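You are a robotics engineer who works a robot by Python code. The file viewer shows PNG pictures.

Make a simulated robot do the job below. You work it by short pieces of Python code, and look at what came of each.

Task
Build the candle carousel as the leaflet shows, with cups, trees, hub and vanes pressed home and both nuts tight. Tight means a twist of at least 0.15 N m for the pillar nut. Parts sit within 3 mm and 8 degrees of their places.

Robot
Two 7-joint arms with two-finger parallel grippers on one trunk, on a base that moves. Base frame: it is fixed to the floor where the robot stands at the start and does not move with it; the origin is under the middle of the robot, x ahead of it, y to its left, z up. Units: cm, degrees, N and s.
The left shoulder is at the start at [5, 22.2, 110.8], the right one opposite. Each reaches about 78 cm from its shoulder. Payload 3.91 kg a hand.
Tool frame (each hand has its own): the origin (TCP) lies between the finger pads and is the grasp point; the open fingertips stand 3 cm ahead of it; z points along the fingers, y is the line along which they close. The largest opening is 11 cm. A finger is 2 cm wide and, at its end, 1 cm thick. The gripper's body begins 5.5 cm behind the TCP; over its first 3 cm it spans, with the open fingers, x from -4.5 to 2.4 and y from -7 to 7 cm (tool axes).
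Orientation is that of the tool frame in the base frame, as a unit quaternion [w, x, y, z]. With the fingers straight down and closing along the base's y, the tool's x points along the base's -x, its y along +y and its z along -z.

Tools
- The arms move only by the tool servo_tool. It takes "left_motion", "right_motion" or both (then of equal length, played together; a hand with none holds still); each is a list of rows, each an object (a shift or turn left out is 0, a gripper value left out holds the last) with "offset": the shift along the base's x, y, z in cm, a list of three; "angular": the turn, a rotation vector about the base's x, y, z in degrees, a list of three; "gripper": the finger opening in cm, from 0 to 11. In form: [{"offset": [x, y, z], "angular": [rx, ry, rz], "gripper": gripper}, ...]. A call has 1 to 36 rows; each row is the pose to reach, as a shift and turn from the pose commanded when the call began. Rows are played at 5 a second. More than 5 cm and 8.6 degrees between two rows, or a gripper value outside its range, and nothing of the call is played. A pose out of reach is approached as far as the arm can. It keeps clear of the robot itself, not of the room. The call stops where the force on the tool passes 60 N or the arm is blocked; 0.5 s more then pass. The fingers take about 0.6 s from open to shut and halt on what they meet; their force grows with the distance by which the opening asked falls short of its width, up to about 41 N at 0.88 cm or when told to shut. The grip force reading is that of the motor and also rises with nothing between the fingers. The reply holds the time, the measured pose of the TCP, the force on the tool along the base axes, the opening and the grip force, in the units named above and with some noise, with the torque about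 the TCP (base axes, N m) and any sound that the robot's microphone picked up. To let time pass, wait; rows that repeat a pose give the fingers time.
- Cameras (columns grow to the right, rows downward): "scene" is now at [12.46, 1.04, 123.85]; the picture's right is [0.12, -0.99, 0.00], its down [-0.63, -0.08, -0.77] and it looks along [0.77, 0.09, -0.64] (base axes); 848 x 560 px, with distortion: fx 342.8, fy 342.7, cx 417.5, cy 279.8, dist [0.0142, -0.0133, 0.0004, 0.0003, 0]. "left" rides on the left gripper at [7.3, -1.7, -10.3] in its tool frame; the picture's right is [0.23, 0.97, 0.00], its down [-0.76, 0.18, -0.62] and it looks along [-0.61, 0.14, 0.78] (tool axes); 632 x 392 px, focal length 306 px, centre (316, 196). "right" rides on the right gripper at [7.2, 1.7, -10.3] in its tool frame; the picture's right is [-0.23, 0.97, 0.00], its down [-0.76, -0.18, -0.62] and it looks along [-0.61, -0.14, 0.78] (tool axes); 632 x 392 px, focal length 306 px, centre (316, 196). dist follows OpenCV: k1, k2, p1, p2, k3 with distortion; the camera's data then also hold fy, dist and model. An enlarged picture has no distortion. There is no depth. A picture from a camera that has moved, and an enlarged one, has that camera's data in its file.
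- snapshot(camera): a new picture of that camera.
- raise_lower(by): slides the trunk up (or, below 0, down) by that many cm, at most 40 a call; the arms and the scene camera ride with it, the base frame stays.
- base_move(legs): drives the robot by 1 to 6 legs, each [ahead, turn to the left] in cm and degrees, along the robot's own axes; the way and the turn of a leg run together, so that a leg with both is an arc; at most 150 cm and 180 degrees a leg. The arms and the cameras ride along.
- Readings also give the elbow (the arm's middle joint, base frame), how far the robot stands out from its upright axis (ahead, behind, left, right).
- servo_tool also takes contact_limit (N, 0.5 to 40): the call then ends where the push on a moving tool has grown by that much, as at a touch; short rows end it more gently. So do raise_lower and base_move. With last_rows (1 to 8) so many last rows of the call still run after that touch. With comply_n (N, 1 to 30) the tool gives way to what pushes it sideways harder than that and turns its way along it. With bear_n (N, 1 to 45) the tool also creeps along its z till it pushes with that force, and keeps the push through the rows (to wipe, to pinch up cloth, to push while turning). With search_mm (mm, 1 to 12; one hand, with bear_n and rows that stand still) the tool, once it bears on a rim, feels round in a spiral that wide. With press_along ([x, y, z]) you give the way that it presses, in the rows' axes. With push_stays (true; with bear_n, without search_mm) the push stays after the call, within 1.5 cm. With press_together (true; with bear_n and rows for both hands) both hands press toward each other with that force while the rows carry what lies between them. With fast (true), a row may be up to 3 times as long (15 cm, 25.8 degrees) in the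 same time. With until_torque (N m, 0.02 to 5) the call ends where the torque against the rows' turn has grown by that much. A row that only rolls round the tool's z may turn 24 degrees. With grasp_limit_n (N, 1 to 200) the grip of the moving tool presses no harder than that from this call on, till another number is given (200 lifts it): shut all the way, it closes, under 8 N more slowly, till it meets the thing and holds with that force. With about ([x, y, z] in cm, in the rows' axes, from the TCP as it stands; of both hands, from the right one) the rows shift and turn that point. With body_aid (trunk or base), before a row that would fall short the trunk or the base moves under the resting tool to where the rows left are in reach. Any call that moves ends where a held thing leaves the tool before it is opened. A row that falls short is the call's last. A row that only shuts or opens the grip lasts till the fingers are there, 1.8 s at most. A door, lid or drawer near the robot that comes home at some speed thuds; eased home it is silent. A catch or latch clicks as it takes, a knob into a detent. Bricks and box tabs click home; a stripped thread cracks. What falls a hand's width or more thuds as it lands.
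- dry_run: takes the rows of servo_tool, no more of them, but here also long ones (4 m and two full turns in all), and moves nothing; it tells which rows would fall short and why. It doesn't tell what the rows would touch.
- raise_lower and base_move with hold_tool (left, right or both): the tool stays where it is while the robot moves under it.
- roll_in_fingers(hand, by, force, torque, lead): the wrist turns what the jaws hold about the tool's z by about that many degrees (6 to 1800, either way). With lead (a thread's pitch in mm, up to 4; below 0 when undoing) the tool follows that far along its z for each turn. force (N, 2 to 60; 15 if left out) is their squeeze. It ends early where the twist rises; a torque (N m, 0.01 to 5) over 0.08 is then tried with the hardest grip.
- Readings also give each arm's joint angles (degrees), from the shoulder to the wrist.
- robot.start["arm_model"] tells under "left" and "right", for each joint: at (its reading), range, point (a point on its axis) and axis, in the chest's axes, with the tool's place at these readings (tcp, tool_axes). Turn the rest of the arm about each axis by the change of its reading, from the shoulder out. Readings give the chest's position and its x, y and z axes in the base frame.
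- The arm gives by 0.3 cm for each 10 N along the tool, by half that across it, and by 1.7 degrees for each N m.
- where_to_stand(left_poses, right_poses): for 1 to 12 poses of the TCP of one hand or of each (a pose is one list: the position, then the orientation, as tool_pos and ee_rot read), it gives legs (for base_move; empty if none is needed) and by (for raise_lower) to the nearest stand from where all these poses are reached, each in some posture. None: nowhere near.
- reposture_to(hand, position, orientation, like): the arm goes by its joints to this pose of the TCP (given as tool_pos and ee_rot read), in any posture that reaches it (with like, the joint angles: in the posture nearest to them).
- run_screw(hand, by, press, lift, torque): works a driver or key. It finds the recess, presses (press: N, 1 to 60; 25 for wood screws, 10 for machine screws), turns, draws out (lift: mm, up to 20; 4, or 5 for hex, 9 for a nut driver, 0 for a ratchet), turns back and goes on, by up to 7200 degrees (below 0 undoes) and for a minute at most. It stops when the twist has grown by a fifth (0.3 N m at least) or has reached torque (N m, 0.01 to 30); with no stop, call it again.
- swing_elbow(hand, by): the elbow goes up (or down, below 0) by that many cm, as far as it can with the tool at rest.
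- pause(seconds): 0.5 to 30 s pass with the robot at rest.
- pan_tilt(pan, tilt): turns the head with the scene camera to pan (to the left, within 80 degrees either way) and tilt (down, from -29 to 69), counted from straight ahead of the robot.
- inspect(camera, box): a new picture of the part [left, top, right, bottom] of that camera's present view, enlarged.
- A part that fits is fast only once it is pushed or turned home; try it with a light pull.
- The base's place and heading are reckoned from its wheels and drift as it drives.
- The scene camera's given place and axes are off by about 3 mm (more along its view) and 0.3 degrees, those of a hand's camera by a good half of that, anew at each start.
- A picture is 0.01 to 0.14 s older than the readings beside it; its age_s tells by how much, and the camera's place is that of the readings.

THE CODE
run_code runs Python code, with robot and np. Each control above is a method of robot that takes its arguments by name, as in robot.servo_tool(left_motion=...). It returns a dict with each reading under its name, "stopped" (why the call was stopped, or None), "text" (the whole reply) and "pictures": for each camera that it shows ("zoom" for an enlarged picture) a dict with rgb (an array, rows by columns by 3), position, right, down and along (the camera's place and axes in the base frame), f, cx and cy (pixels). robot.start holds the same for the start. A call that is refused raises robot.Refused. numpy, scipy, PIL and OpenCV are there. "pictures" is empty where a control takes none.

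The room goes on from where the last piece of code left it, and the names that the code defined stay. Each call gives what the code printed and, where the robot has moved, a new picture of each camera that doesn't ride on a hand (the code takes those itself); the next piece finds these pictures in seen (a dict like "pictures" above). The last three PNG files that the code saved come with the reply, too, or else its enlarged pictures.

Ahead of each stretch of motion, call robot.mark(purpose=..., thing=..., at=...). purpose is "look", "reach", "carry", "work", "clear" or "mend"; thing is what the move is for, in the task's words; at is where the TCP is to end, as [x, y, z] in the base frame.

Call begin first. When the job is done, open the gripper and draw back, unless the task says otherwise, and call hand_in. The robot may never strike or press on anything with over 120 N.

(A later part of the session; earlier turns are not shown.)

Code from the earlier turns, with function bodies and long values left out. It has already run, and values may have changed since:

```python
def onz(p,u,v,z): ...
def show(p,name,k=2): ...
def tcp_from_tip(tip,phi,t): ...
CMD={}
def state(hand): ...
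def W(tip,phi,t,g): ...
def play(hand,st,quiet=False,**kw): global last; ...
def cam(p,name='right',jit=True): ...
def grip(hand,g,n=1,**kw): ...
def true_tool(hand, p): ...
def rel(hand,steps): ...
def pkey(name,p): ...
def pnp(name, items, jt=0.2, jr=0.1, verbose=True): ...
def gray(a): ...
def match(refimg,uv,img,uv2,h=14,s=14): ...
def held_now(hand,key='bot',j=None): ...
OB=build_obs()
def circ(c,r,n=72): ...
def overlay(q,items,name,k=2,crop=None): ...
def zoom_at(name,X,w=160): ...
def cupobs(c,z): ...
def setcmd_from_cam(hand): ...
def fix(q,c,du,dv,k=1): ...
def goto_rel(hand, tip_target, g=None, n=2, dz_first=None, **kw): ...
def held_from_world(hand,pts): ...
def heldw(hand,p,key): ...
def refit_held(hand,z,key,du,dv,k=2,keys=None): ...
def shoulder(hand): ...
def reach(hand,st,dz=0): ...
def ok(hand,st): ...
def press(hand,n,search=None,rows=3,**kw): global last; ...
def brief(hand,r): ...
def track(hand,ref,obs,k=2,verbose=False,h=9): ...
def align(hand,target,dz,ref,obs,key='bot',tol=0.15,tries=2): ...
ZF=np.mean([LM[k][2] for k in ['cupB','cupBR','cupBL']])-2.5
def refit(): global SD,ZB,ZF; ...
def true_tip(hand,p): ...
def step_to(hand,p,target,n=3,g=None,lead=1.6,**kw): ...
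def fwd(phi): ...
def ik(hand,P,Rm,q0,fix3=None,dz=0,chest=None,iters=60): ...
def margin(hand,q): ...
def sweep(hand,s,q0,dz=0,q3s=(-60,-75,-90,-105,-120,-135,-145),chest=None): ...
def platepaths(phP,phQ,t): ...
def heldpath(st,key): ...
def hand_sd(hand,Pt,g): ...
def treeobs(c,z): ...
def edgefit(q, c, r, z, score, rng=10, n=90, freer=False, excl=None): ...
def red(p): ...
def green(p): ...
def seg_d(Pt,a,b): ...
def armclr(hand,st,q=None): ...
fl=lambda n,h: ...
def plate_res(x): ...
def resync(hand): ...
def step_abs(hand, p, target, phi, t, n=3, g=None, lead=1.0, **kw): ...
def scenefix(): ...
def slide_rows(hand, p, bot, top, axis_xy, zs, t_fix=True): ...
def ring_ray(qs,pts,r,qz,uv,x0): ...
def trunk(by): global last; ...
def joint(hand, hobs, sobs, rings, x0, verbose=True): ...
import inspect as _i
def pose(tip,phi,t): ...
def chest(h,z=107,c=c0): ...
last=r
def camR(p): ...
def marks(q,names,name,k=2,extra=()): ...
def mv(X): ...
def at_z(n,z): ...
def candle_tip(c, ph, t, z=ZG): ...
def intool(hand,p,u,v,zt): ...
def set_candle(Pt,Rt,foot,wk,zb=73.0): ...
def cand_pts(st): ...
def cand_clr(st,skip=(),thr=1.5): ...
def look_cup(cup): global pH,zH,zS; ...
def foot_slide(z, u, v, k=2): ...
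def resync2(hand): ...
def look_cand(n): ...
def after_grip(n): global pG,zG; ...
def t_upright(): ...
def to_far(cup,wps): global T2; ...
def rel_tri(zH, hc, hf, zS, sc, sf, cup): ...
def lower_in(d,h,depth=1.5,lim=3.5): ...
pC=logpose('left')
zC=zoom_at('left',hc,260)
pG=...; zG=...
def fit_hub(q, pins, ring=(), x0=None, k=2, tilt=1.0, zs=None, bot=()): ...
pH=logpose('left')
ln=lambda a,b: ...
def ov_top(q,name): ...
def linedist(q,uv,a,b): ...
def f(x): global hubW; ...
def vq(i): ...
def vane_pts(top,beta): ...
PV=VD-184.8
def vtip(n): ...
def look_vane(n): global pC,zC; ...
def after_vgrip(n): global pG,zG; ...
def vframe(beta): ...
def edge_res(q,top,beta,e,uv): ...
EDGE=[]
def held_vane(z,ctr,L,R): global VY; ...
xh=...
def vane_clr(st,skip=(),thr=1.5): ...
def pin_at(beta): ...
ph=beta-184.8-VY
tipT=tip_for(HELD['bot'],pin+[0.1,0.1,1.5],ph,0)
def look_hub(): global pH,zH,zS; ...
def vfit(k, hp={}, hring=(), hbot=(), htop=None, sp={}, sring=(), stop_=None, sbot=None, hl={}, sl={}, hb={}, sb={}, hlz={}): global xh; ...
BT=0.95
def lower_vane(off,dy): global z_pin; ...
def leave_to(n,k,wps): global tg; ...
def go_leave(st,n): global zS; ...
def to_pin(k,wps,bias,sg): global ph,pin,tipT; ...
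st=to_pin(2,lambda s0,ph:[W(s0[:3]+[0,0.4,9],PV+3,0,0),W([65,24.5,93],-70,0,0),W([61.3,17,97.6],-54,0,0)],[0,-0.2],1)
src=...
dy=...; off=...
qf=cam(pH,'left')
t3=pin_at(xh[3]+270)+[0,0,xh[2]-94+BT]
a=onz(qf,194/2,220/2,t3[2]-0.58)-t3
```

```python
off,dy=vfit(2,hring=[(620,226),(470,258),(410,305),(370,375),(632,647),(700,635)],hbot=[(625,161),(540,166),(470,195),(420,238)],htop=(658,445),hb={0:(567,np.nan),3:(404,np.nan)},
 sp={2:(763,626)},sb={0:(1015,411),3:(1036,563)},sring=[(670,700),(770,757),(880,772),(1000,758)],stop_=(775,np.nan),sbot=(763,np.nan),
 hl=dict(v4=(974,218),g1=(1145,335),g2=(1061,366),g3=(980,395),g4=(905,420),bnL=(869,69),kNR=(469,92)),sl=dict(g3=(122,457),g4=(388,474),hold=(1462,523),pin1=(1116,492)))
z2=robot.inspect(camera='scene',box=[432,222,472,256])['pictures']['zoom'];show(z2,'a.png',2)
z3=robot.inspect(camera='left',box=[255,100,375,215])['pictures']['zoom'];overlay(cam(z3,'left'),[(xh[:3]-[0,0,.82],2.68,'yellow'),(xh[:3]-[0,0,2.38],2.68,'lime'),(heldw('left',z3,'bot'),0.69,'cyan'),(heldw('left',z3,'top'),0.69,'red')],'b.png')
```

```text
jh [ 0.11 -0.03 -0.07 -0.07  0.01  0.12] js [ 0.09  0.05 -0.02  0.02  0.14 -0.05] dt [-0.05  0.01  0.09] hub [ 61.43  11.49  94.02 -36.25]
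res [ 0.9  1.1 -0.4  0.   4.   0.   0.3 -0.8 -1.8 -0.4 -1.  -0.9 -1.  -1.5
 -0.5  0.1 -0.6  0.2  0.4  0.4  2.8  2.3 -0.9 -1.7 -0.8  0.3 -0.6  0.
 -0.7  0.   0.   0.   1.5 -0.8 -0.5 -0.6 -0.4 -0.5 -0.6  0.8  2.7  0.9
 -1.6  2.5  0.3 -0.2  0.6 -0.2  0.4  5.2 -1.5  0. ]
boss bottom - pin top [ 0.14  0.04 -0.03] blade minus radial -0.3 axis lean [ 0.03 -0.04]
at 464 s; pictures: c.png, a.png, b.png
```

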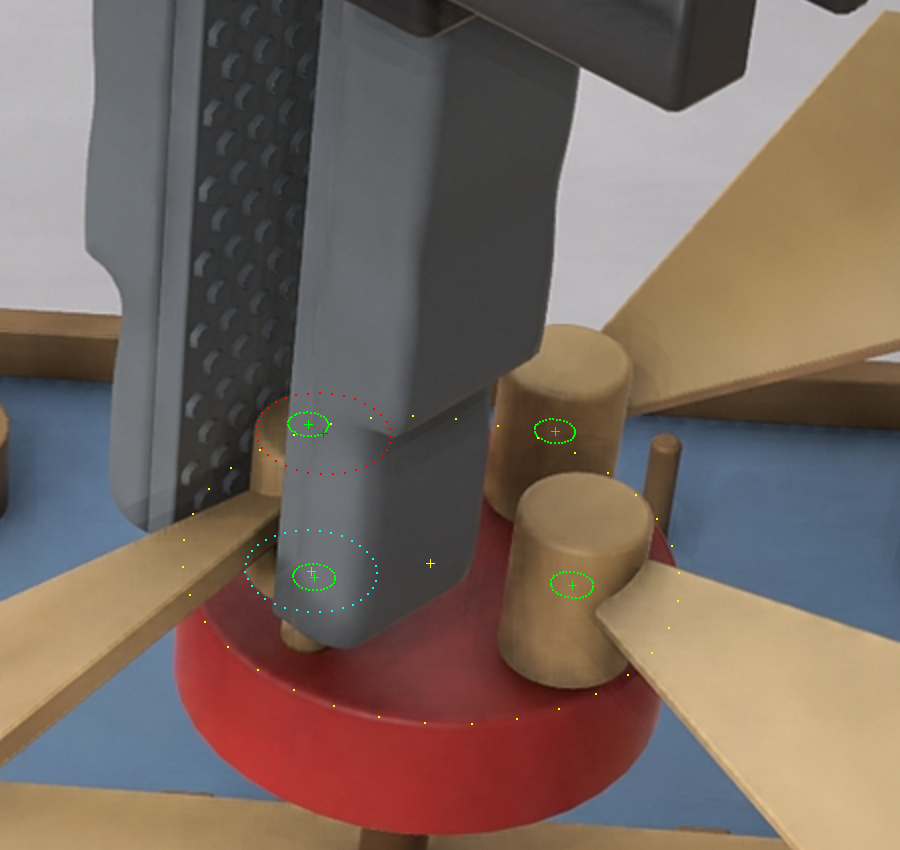

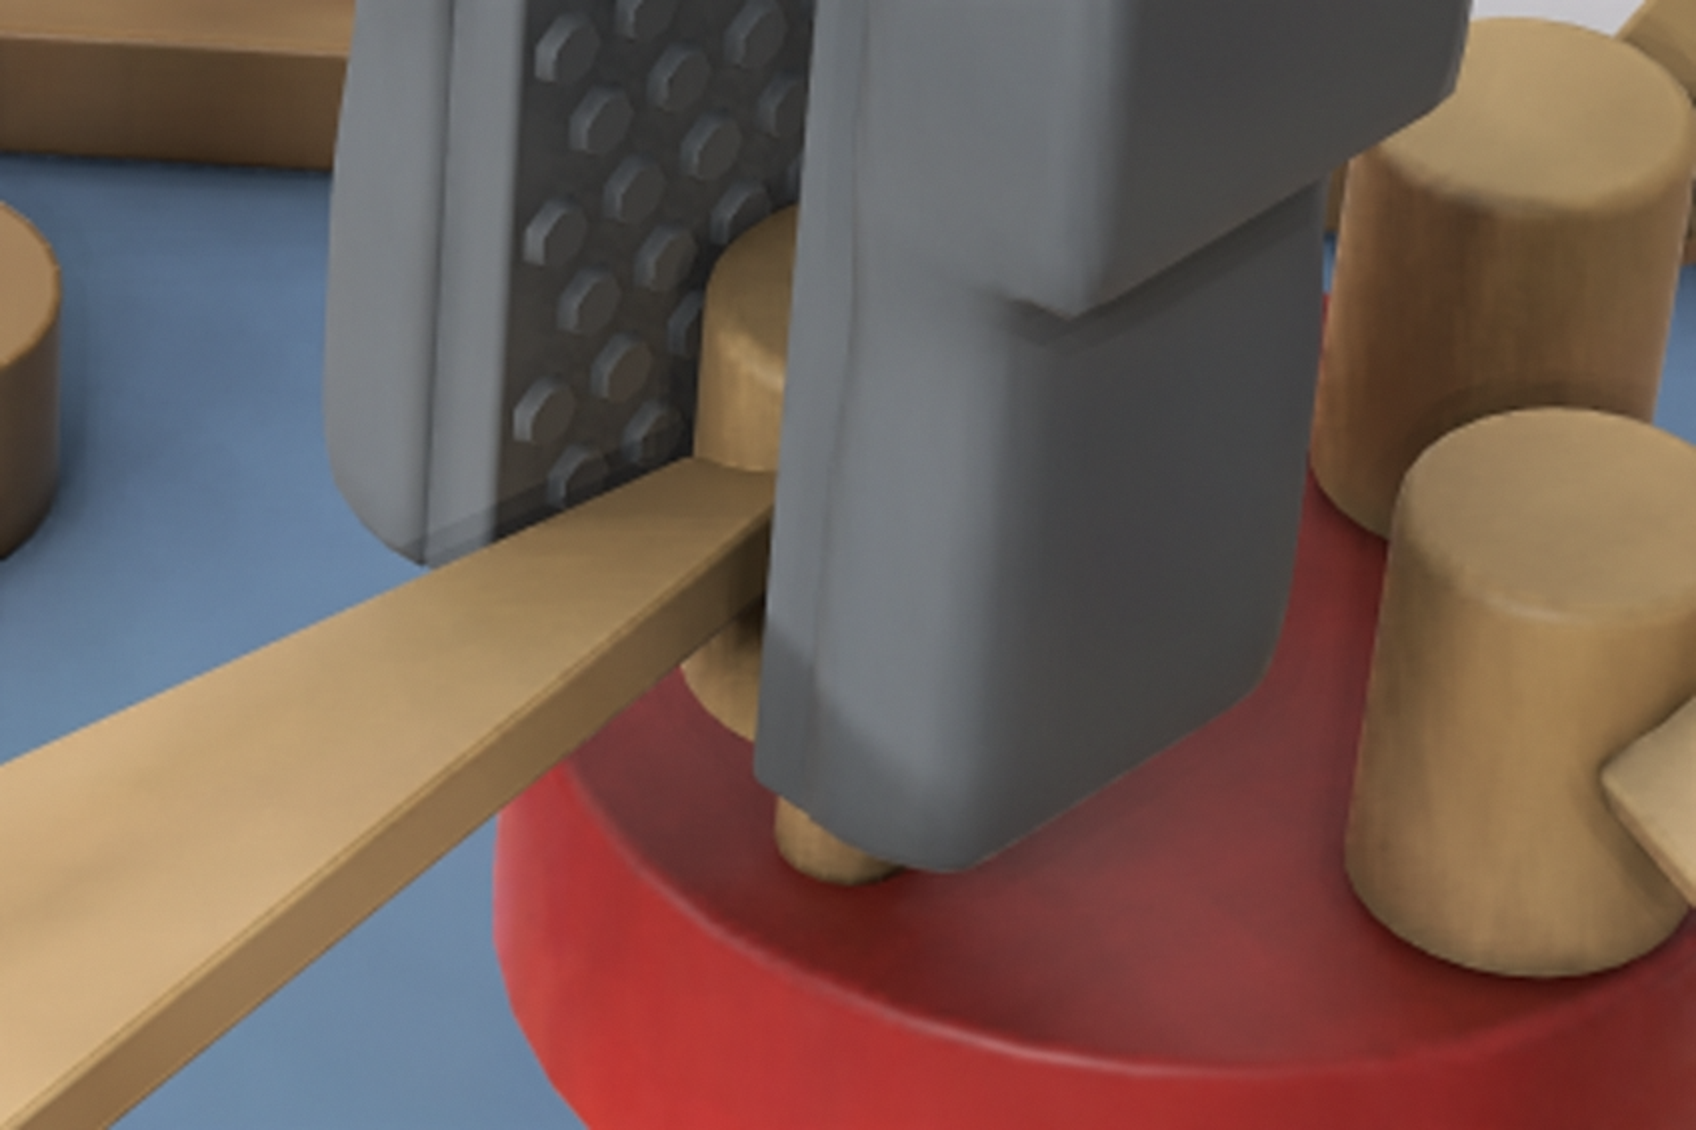

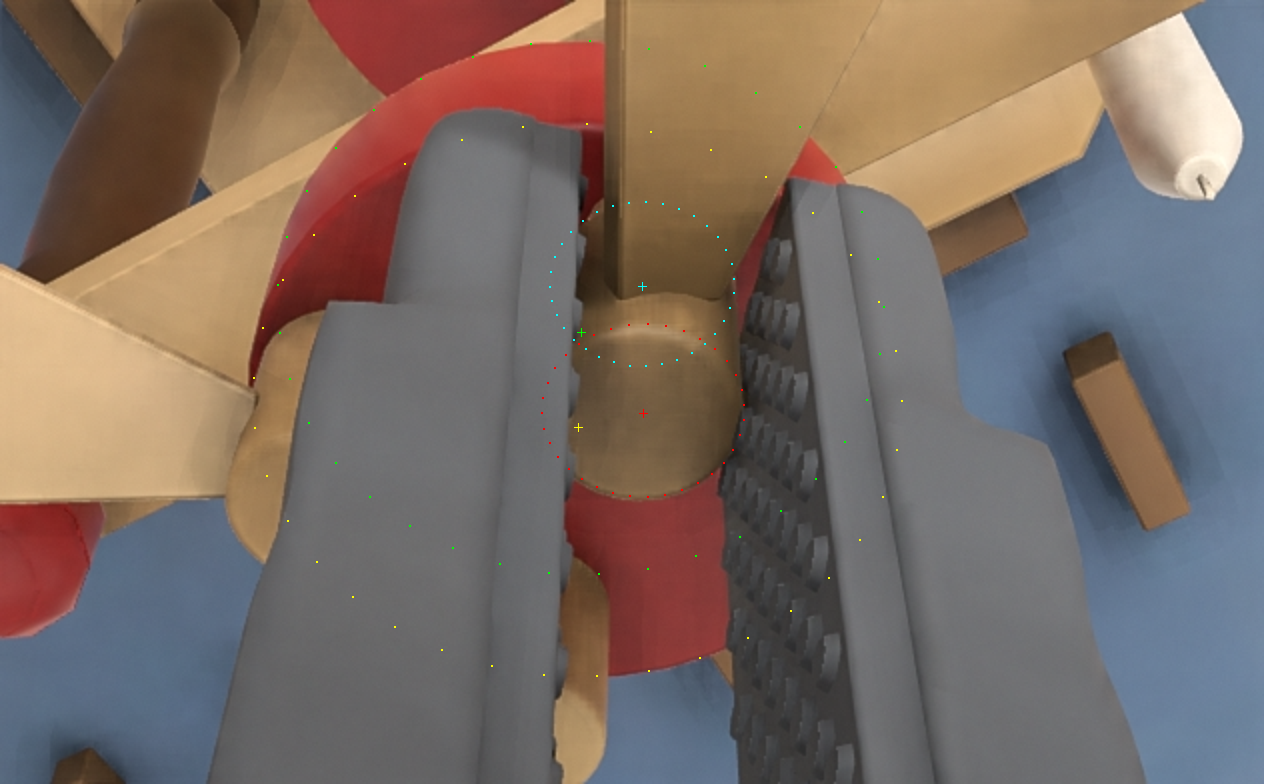

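```python
resync2('left')
robot.mark(purpose='work',thing='vane',at=(CMD['left']['P']+[-0.16,-0.03,-0.85]).tolist())
z0=last['left_tool_pos'][2]
st=rel('left',[[-0.16,-0.03,0.12],[-0.16,-0.03,-0.15],[-0.16,-0.03,-0.55],[-0.16,-0.03,-0.92]])
play('left',st,contact_limit=4)
print('down by',z0-last['left_tool_pos'][2])
look_hub()
```

```text
t 465.1 | pos [59.41, 12.81, 96.91] F [0.0, -1.1, 2.2] T [0.04, 0.04, -0.02] open 1.29 gf 40.7 q [108.7, 48.8, -95.4, 113.2, 104.6, -93.4, 49.4] cz 107.15
  >> ['heard: snap']
  cmd-meas [ 0.08 -0.02 -0.1 ] [-0.15  0.11  0.14]
down by 0.7999999999999972
vs cmd: read [-0.08  0.02  0.1 ] cam [ 0.06 -0.07  0.18] fk [-0.01  0.02  0.04] rot cam [ 0.03 -0.43 -0.18]
at 465 s; pictures: scene, b.png, a.png, c.png
```

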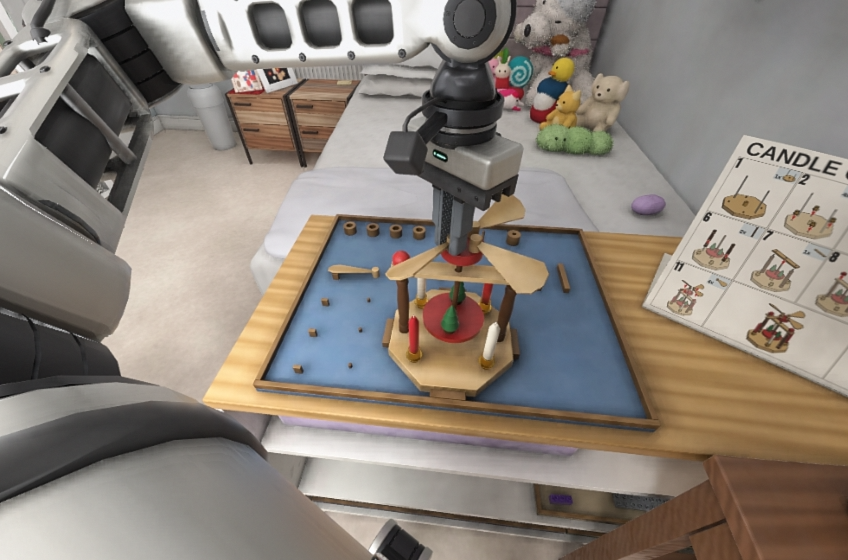

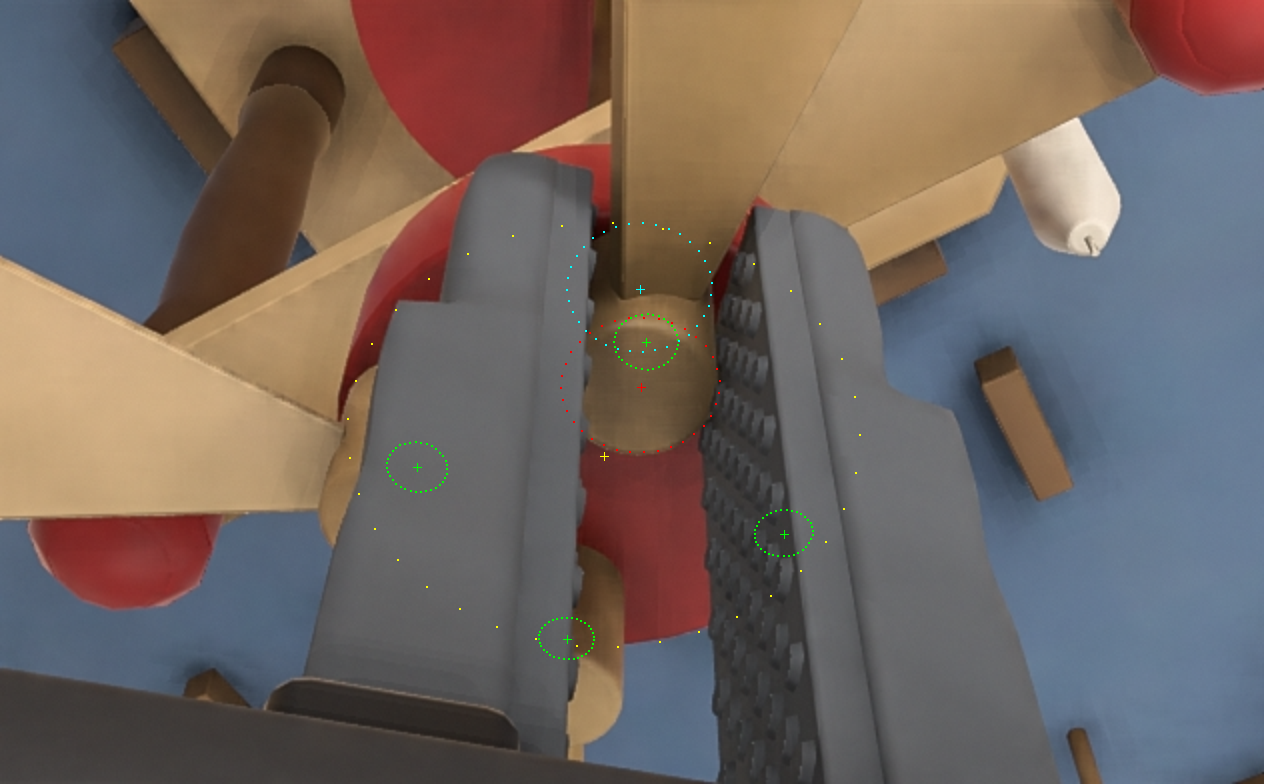

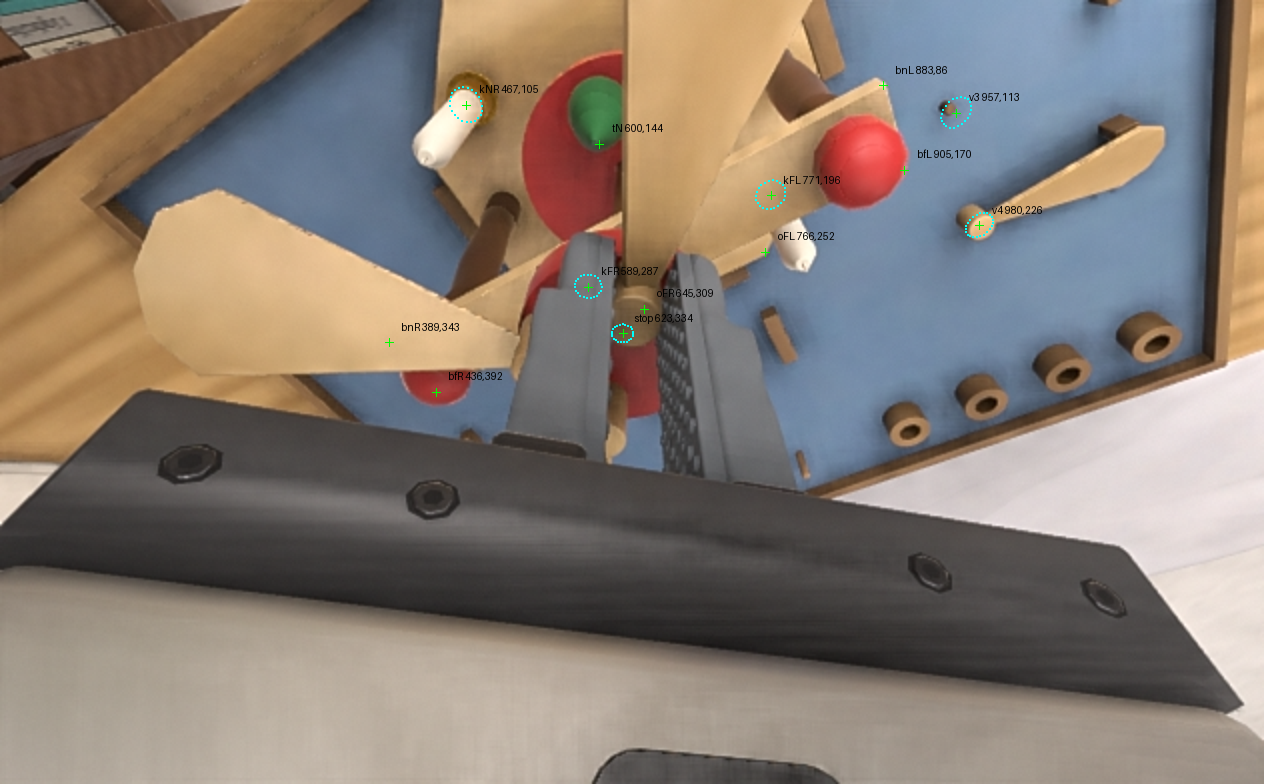

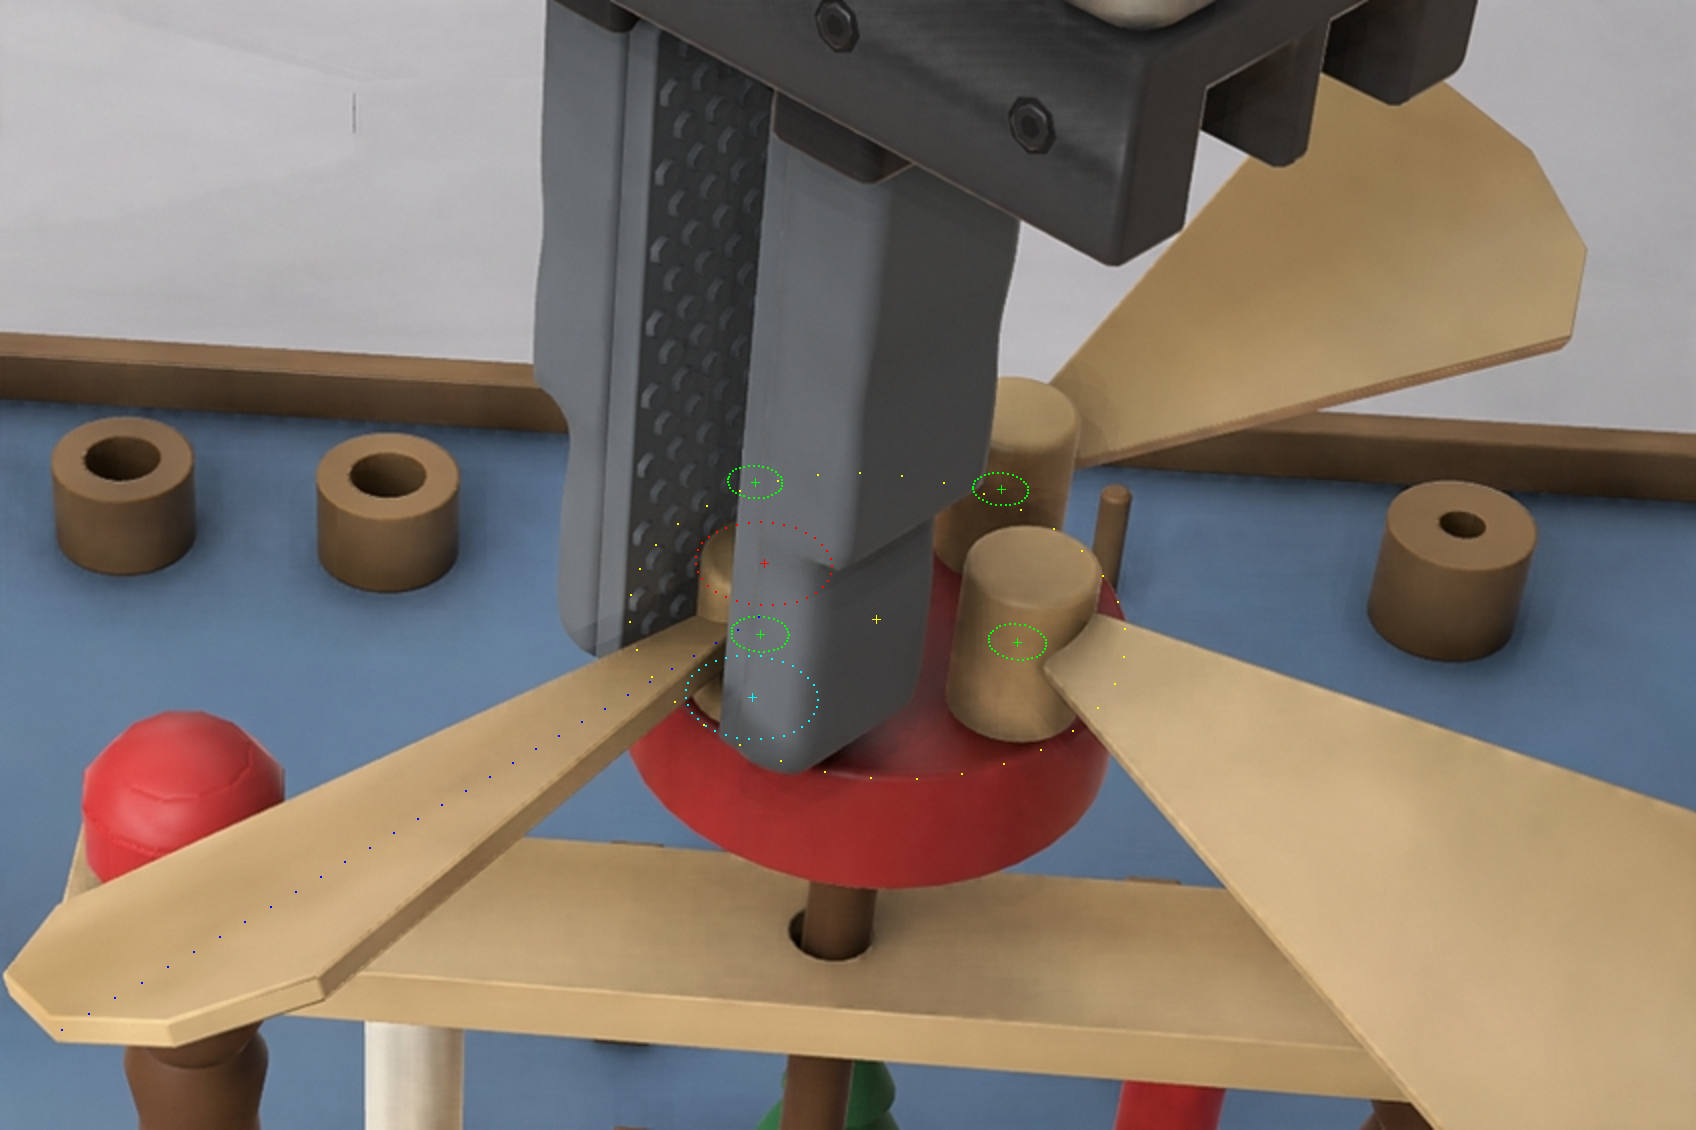

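```python
st=leave_to('v4',2,lambda s0:[W(s0[:3]+[1.8,1.8,4.2],s0[3]-8,0,2.7),W([68,21,96],-65,0,3),W([73,28,89],-84,0,3)])
go_leave(st,'v4')
```

```text
12 {('m2', 'finger'): (0.48, 0.3), ('hub', 'finger'): (0.51, 0.0), ('m3', 'finger'): (0.51, 0.0), ('v4', 'finger'): (0.65, 13.0), ('spin', 'finger'): (1.22, 0.0)} 35.6
arm clear 10.8 end q [  83.   60. -103.   84.   89.  -71.  -39.] elbow [ 53.  46. 105.]
t 468.7 | pos [73.48, 28.26, 78.78] F [0.1, 0.0, 0.1] T [0.01, 0.0, -0.03] open 2.98 gf 0.1 q [86.8, 62.0, -103.3, 86.4, 89.6, -73.5, -38.9] cz 107.14
  cmd-meas [ 0.17 -0.02  0.07] [0.48 0.18 0.19]
vs cmd: read [-0.17  0.02 -0.07] cam [-0.18 -0.07 -0.05] fk [-0.19 -0.01 -0.1 ] rot cam [-0.4  -0.36 -0.16]
at 469 s; pictures: scene, a.png, b.png, c.png
```

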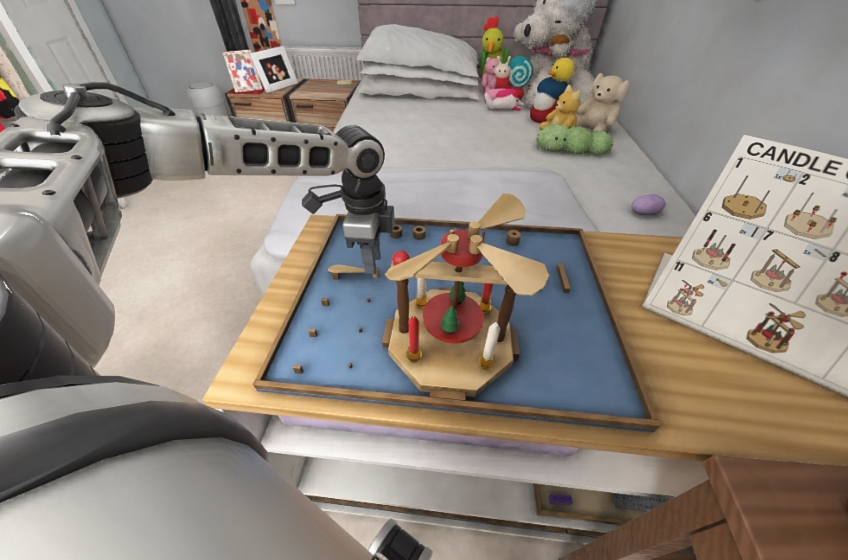

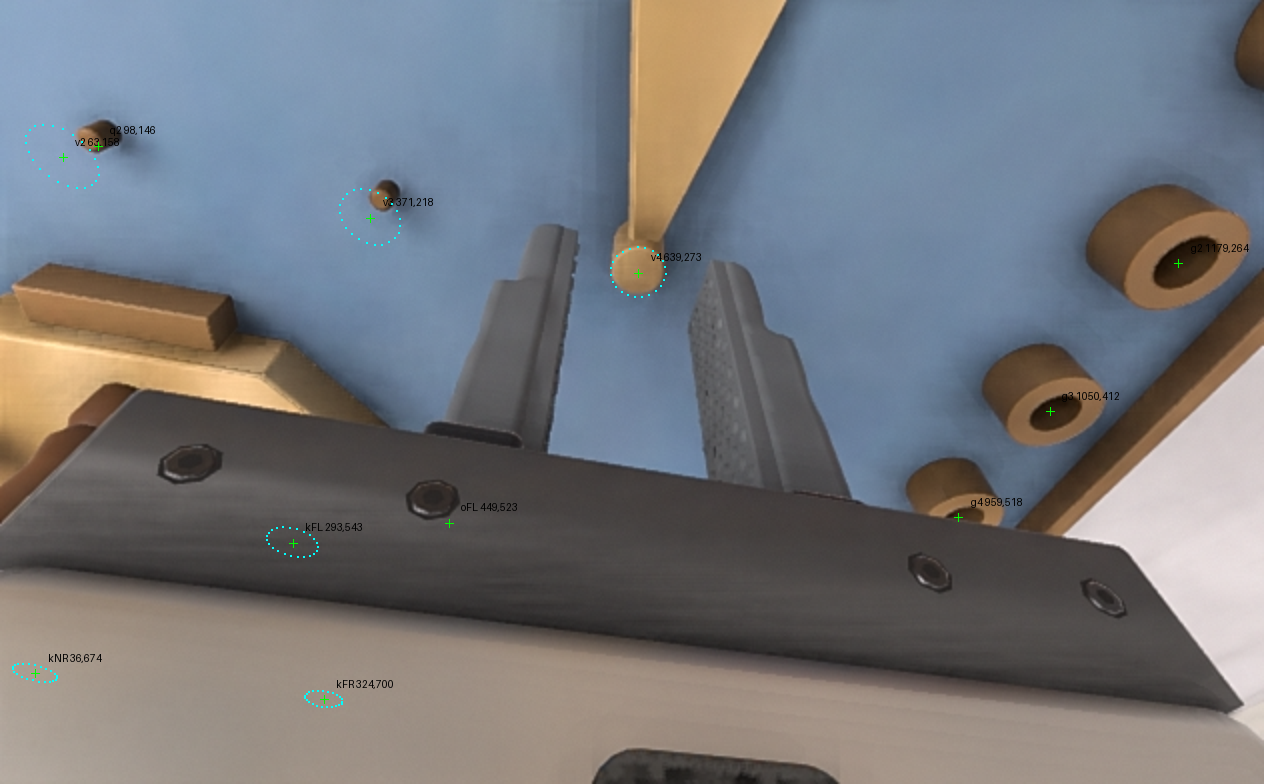

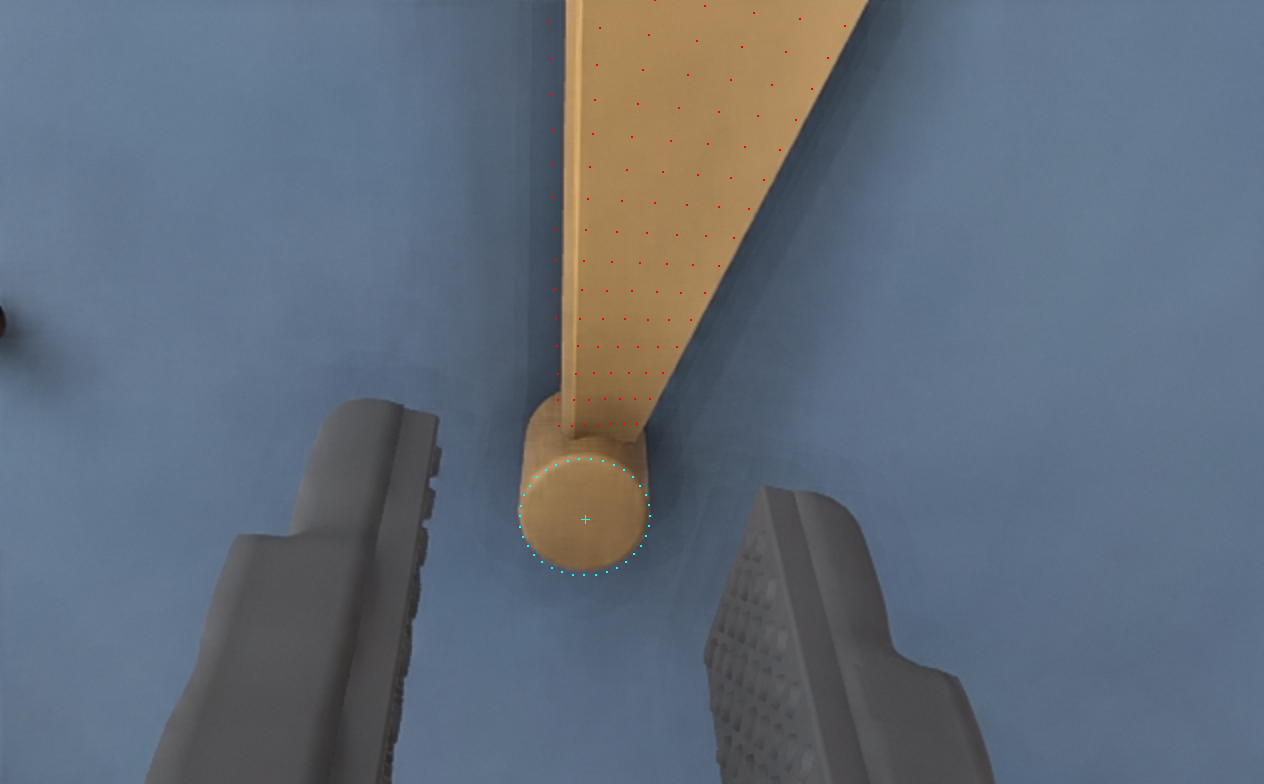

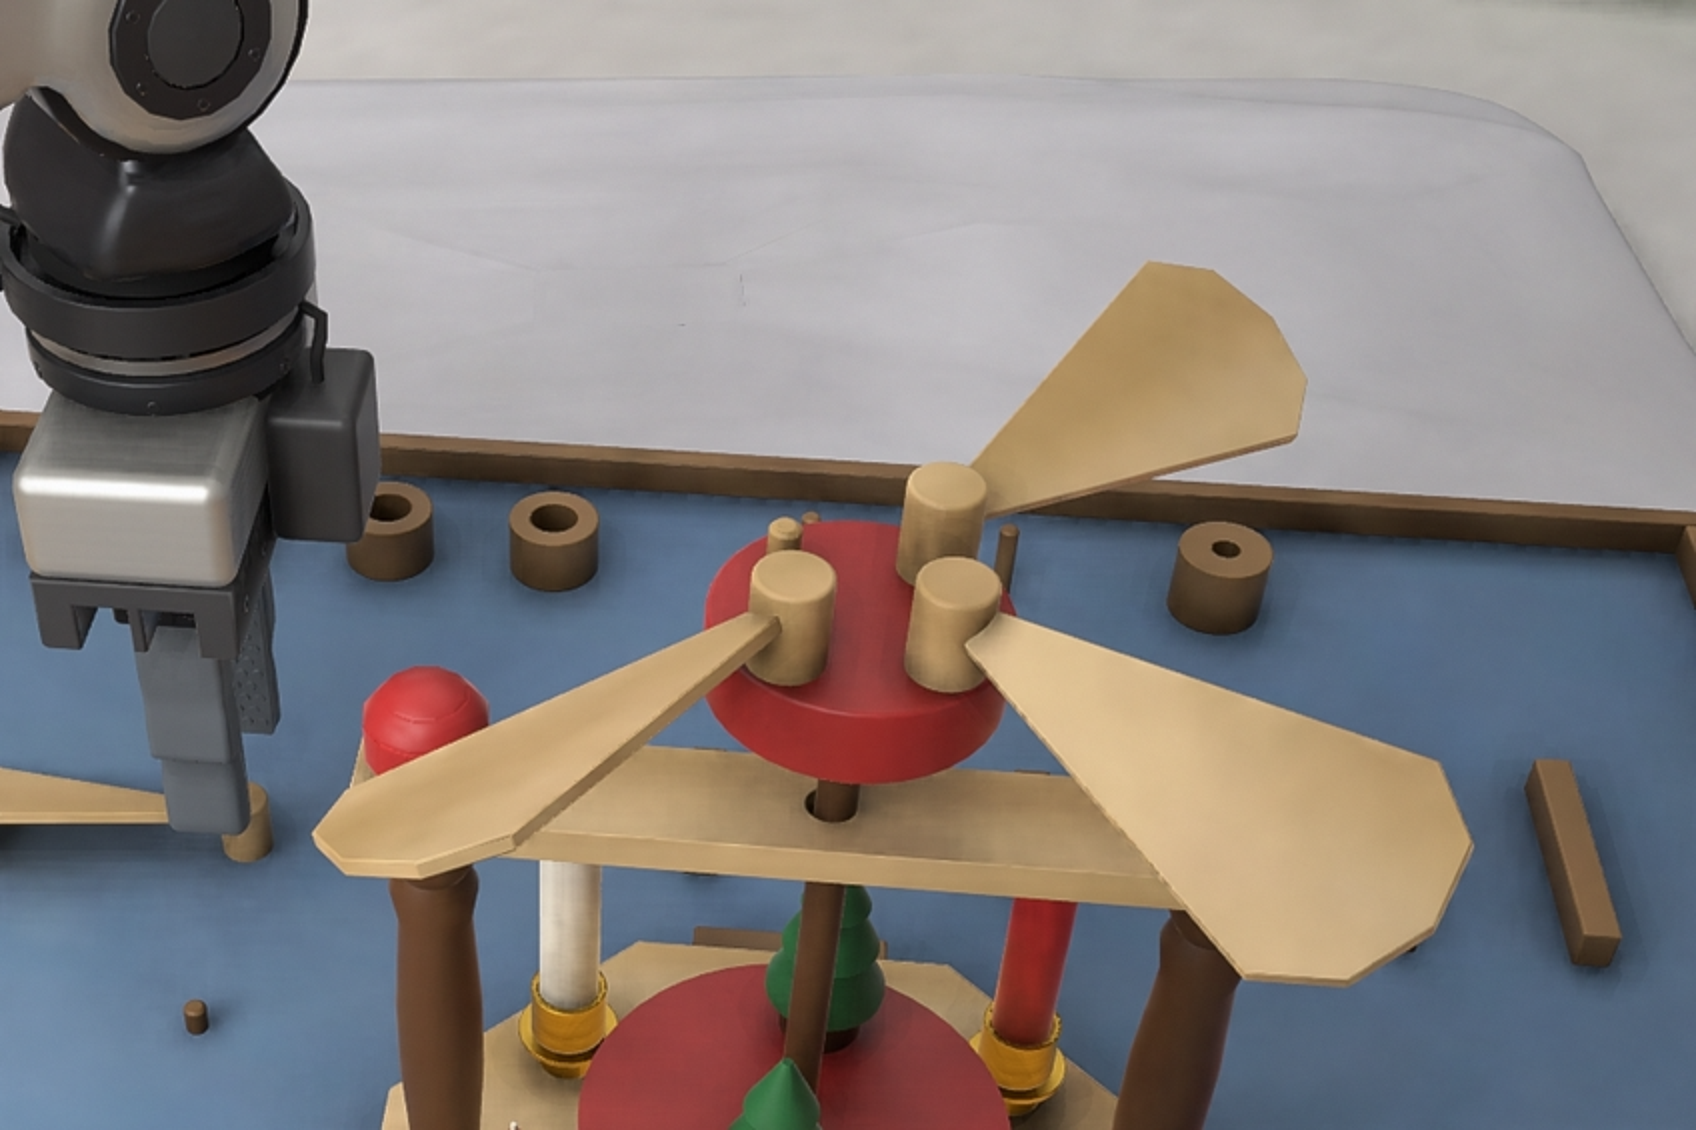

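```python
pnp('left',[(zC,dict(v4=(583,513)),2),(pC,dict(g2=(1187,260),g3=(1057,412),q2=(88,140)),2)],jt=0.13)
c=onz(cam(zC,'left'),583/2,513/2,74.57)
tg=np.array([c[0],c[1],ZF+0.45])+fwd(PV)*0.03
print(c,tg,state('left'))
robot.mark(purpose='reach',thing='vane',at=[float(tg[0]),float(tg[1]),float(tg[2]+3)])
step_abs('left',zC,tg,PV,0,n=2,g=2.7,lead=1.5,contact_limit=4)
if not last['stopped']:
    grip('left',0,grasp_limit_n=200)
    after_vgrip('v4')
```

```text
pnp left [ 0.09 -0.17 -0.19 -0.    0.04 -0.01] rms px 0.34 n 4 max 0.57
[73.66 28.02 74.57] [73.65 28.05 73.25] [ 73.65  28.24  75.85 -89.5    0.     3.  ]
t 469.9 | pos [73.59, 28.34, 76.33] F [0.7, 0.7, 0.4] T [-0.01, -0.04, 0.01] open 2.69 gf 0.1 q [83.8, 60.9, -103.6, 84.4, 88.8, -70.5, -39.4] cz 107.14
  cmd-meas [ 0.16 -0.06  0.16] [0.32 0.18 0.19]
t 470.6 | pos [73.7, 28.33, 76.33] F [-0.7, 0.0, 0.4] T [-0.01, 0.02, 0.02] open 1.29 gf 41.2 q [83.8, 60.8, -103.5, 84.2, 88.9, -70.5, -39.6] cz 107.14
  cmd-meas [ 0.05 -0.05  0.16] [0.32 0.18 0.19]
vs cmd: read [-0.05  0.05 -0.16] cam [ 0.03 -0.02 -0.07] fk [-0.09  0.04 -0.04] rot cam [-0.37 -0.18 -0.12]
at 471 s; pictures: scene, a.png, b.png
```

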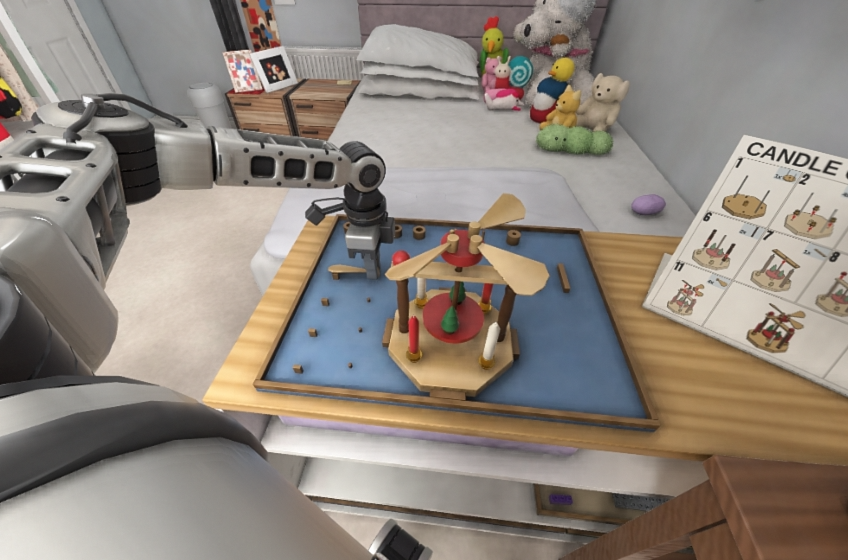

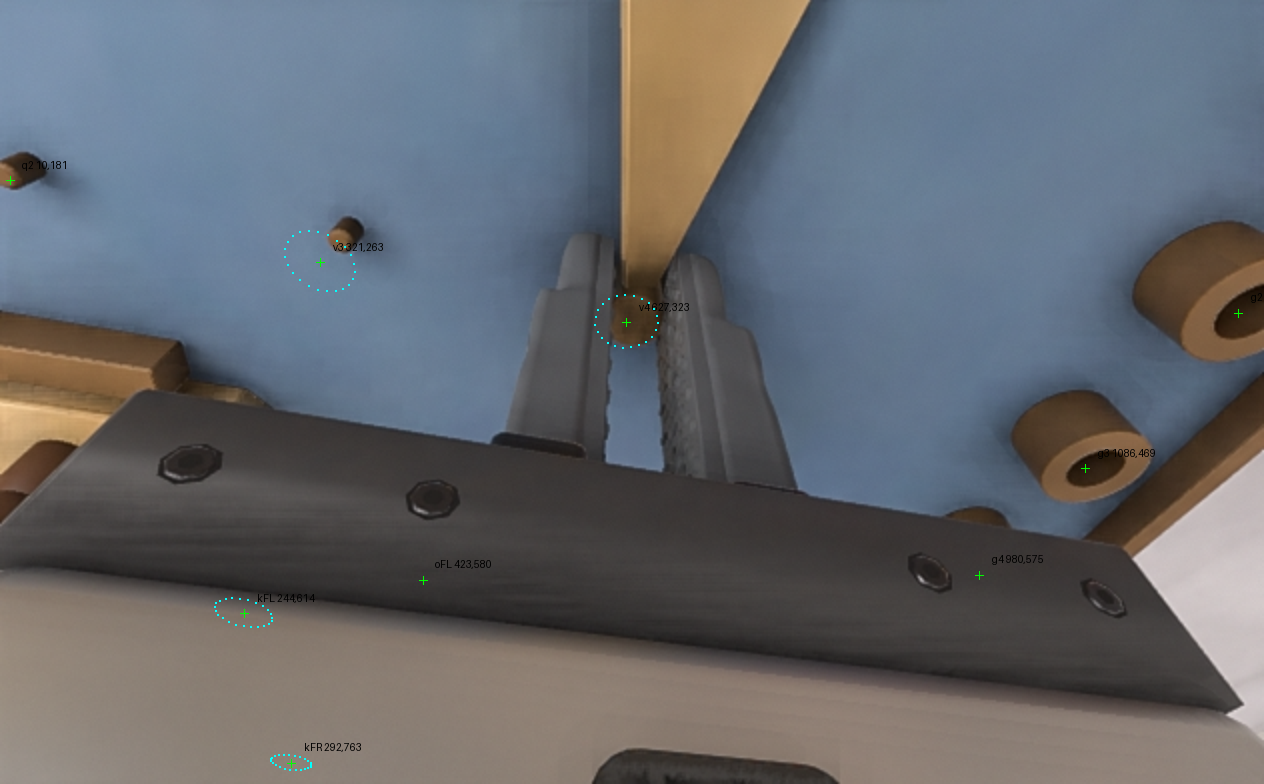

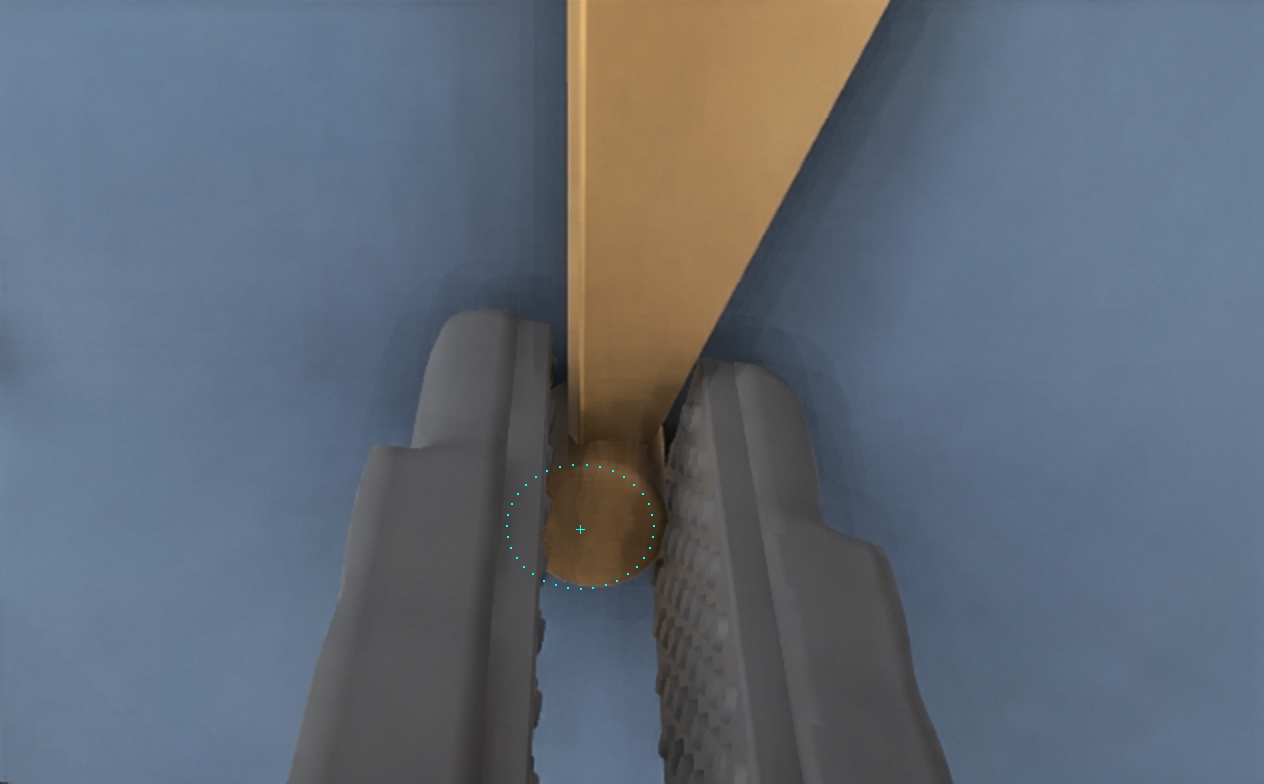

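```python
pnp('left',[(pG,dict(g3=(1094,468),q2=(7,176)),2)],jt=0.13)
im=zG['rgb'].astype(float);rb=im[...,0]-im[...,2]
Ls=[];Rs=[]
for v in (10,70,130):
    idx=np.where(rb[v,260:470]>10)[0]+260
    Ls.append((idx[0]*2,v*2+1));Rs.append((idx[-1]*2+2,v*2+1))
print(Ls,Rs,EDGE)
held_vane(zG,(592,525),Ls,Rs)
OB.pop('v4',None)
xh[0]=61.27;xh[1]=11.5;xh[3]=-36.4
print(state('left'),pin_at(xh[3]+90))
for n in ['m0','m2','m3','hub','top','pilL','nutL']:
    print(n,OB[n].min(0),OB[n].max(0))
st=to_pin(1,lambda s0,ph:[W([72.5,27.5,86],-97,0,0),W([69.0,23.0,96.0],-112,0,0),W([64.5,16.5,97.8],ph+12,0,0)],[0,0],-1)
print(np.round(st,1))
```

```text
pnp left [-0.04 -0.16 -0.11 -0.01  0.02 -0.01] rms px 0.05 n 2 max 0.1
[(np.int64(566), 21), (np.int64(566), 141), (np.int64(566), 261)] [(np.int64(880), 21), (np.int64(816), 141), (np.int64(752), 261)] [array([ 0.11,  0.22, -0.3 ,  0.04]), array([-0.32, -0.22, -0.63, -0.08])]
blade dir [95.91] [ 6.3  8.3 10.3 -9.4 -7.7 -6.1] {'top': array([-0.08, -0.06,  1.75]), 'bot': array([-0.07, -0.07,  3.52]), 'tip': array([ 9.32, -0.19,  1.68])} yaw vs camera side 0.7447572893949469 tip z 73.31586709976996
[ 73.75  28.28  73.49 -89.5    0.     0.  ] [62.4  13.03 94.  ]
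m0 [62.2   4.05 92.96] [70.77 11.08 95.54]
m2 [51.98 11.92 92.96] [60.6  18.94 95.54]
m3 [53.86  2.08 92.96] [60.9  10.68 95.54]
hub [58.54  9.03 91.6 ] [63.89 14.39 93.98]
top [59.21  2.84 87.83] [63.23 20.73 88.68]
pilL [59.61 18.35 74.77] [61.45 20.19 87.82]
nutL [59.33 18.07 88.7 ] [61.73 20.47 90.9 ]
13 phi -131.94475728939497 {('m2', 'finger'): (0.98, 12.0), ('m0', 'finger'): (0.99, 12.0)} {'m0': (1.44, 12.0), 'm2': (1.32, 12.0)} seated {('m0', 'finger'): (0.16, 1.0), ('m2', 'finger'): (0.18, 1.0), ('hub', 'finger'): (0.42, 1.0), ('spin', 'finger'): (1.01, 1.0)} 38.6
arm clear 11.5 end q [107.  48. -91. 105. 104. -98. -47.] elbow [ 56.  41. 113.]
[[  73.7   28.3   74.4  -89.5    0.     0. ]
 [  73.7   28.4   76.5  -89.5    0.     0. ]
 [  73.6   28.3   78.7  -90.8    0.     0. ]
 [  73.2   28.    82.2  -93.4    0.     0. ]
 [  72.5   27.5   85.7  -96.7    0.     0. ]
 [  71.8   26.8   89.2 -100.7    0.     0. ]
 [  70.9   25.5   92.4 -105.2    0.     0. ]
 [  69.6   23.8   95.3 -110.2    0.     0. ]
 [  67.7   21.2   96.9 -114.6    0.     0. ]
 [  65.7   18.3   97.6 -117.5    0.     0. ]
 [  63.7   15.3   97.7 -122.     0.     0. ]
 [  62.5   13.2   97.  -129.     0.     0. ]
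 [  62.5   13.    96.  -131.9    0.     0. ]]
at 471 s; pictures: scene
```

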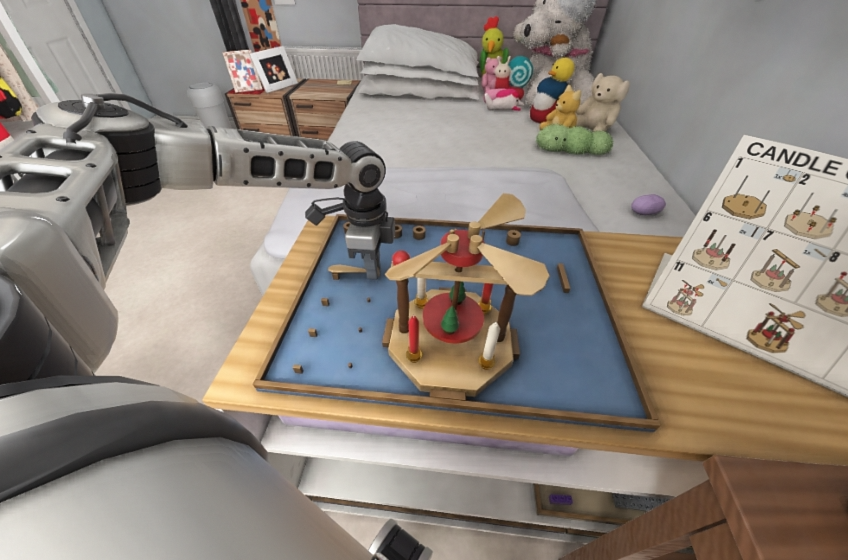

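```python
robot.mark(purpose='carry',thing='vane',at=[float(st[-1][0]),float(st[-1][1]),float(st[-1][2]+0.7)])
play('left',st);look_hub()
```

```text
t 473.6 | pos [62.5, 12.89, 98.92] F [0.5, 0.6, -0.7] T [-0.01, 0.05, -0.01] open 1.29 gf 41.3 q [106.8, 47.8, -90.3, 105.6, 104.3, -98.2, -47.2] cz 106.84
  cmd-meas [-0.01  0.15  0.1 ] [ 0.51 -0.    0.24]
vs cmd: read [ 0.01 -0.15 -0.1 ] cam [-0.04 -0.01 -0.06] fk [-0.11 -0.07 -0.2 ] rot cam [-0.38  0.04 -0.31]
at 474 s; pictures: scene, b.png, a.png, c.png
```

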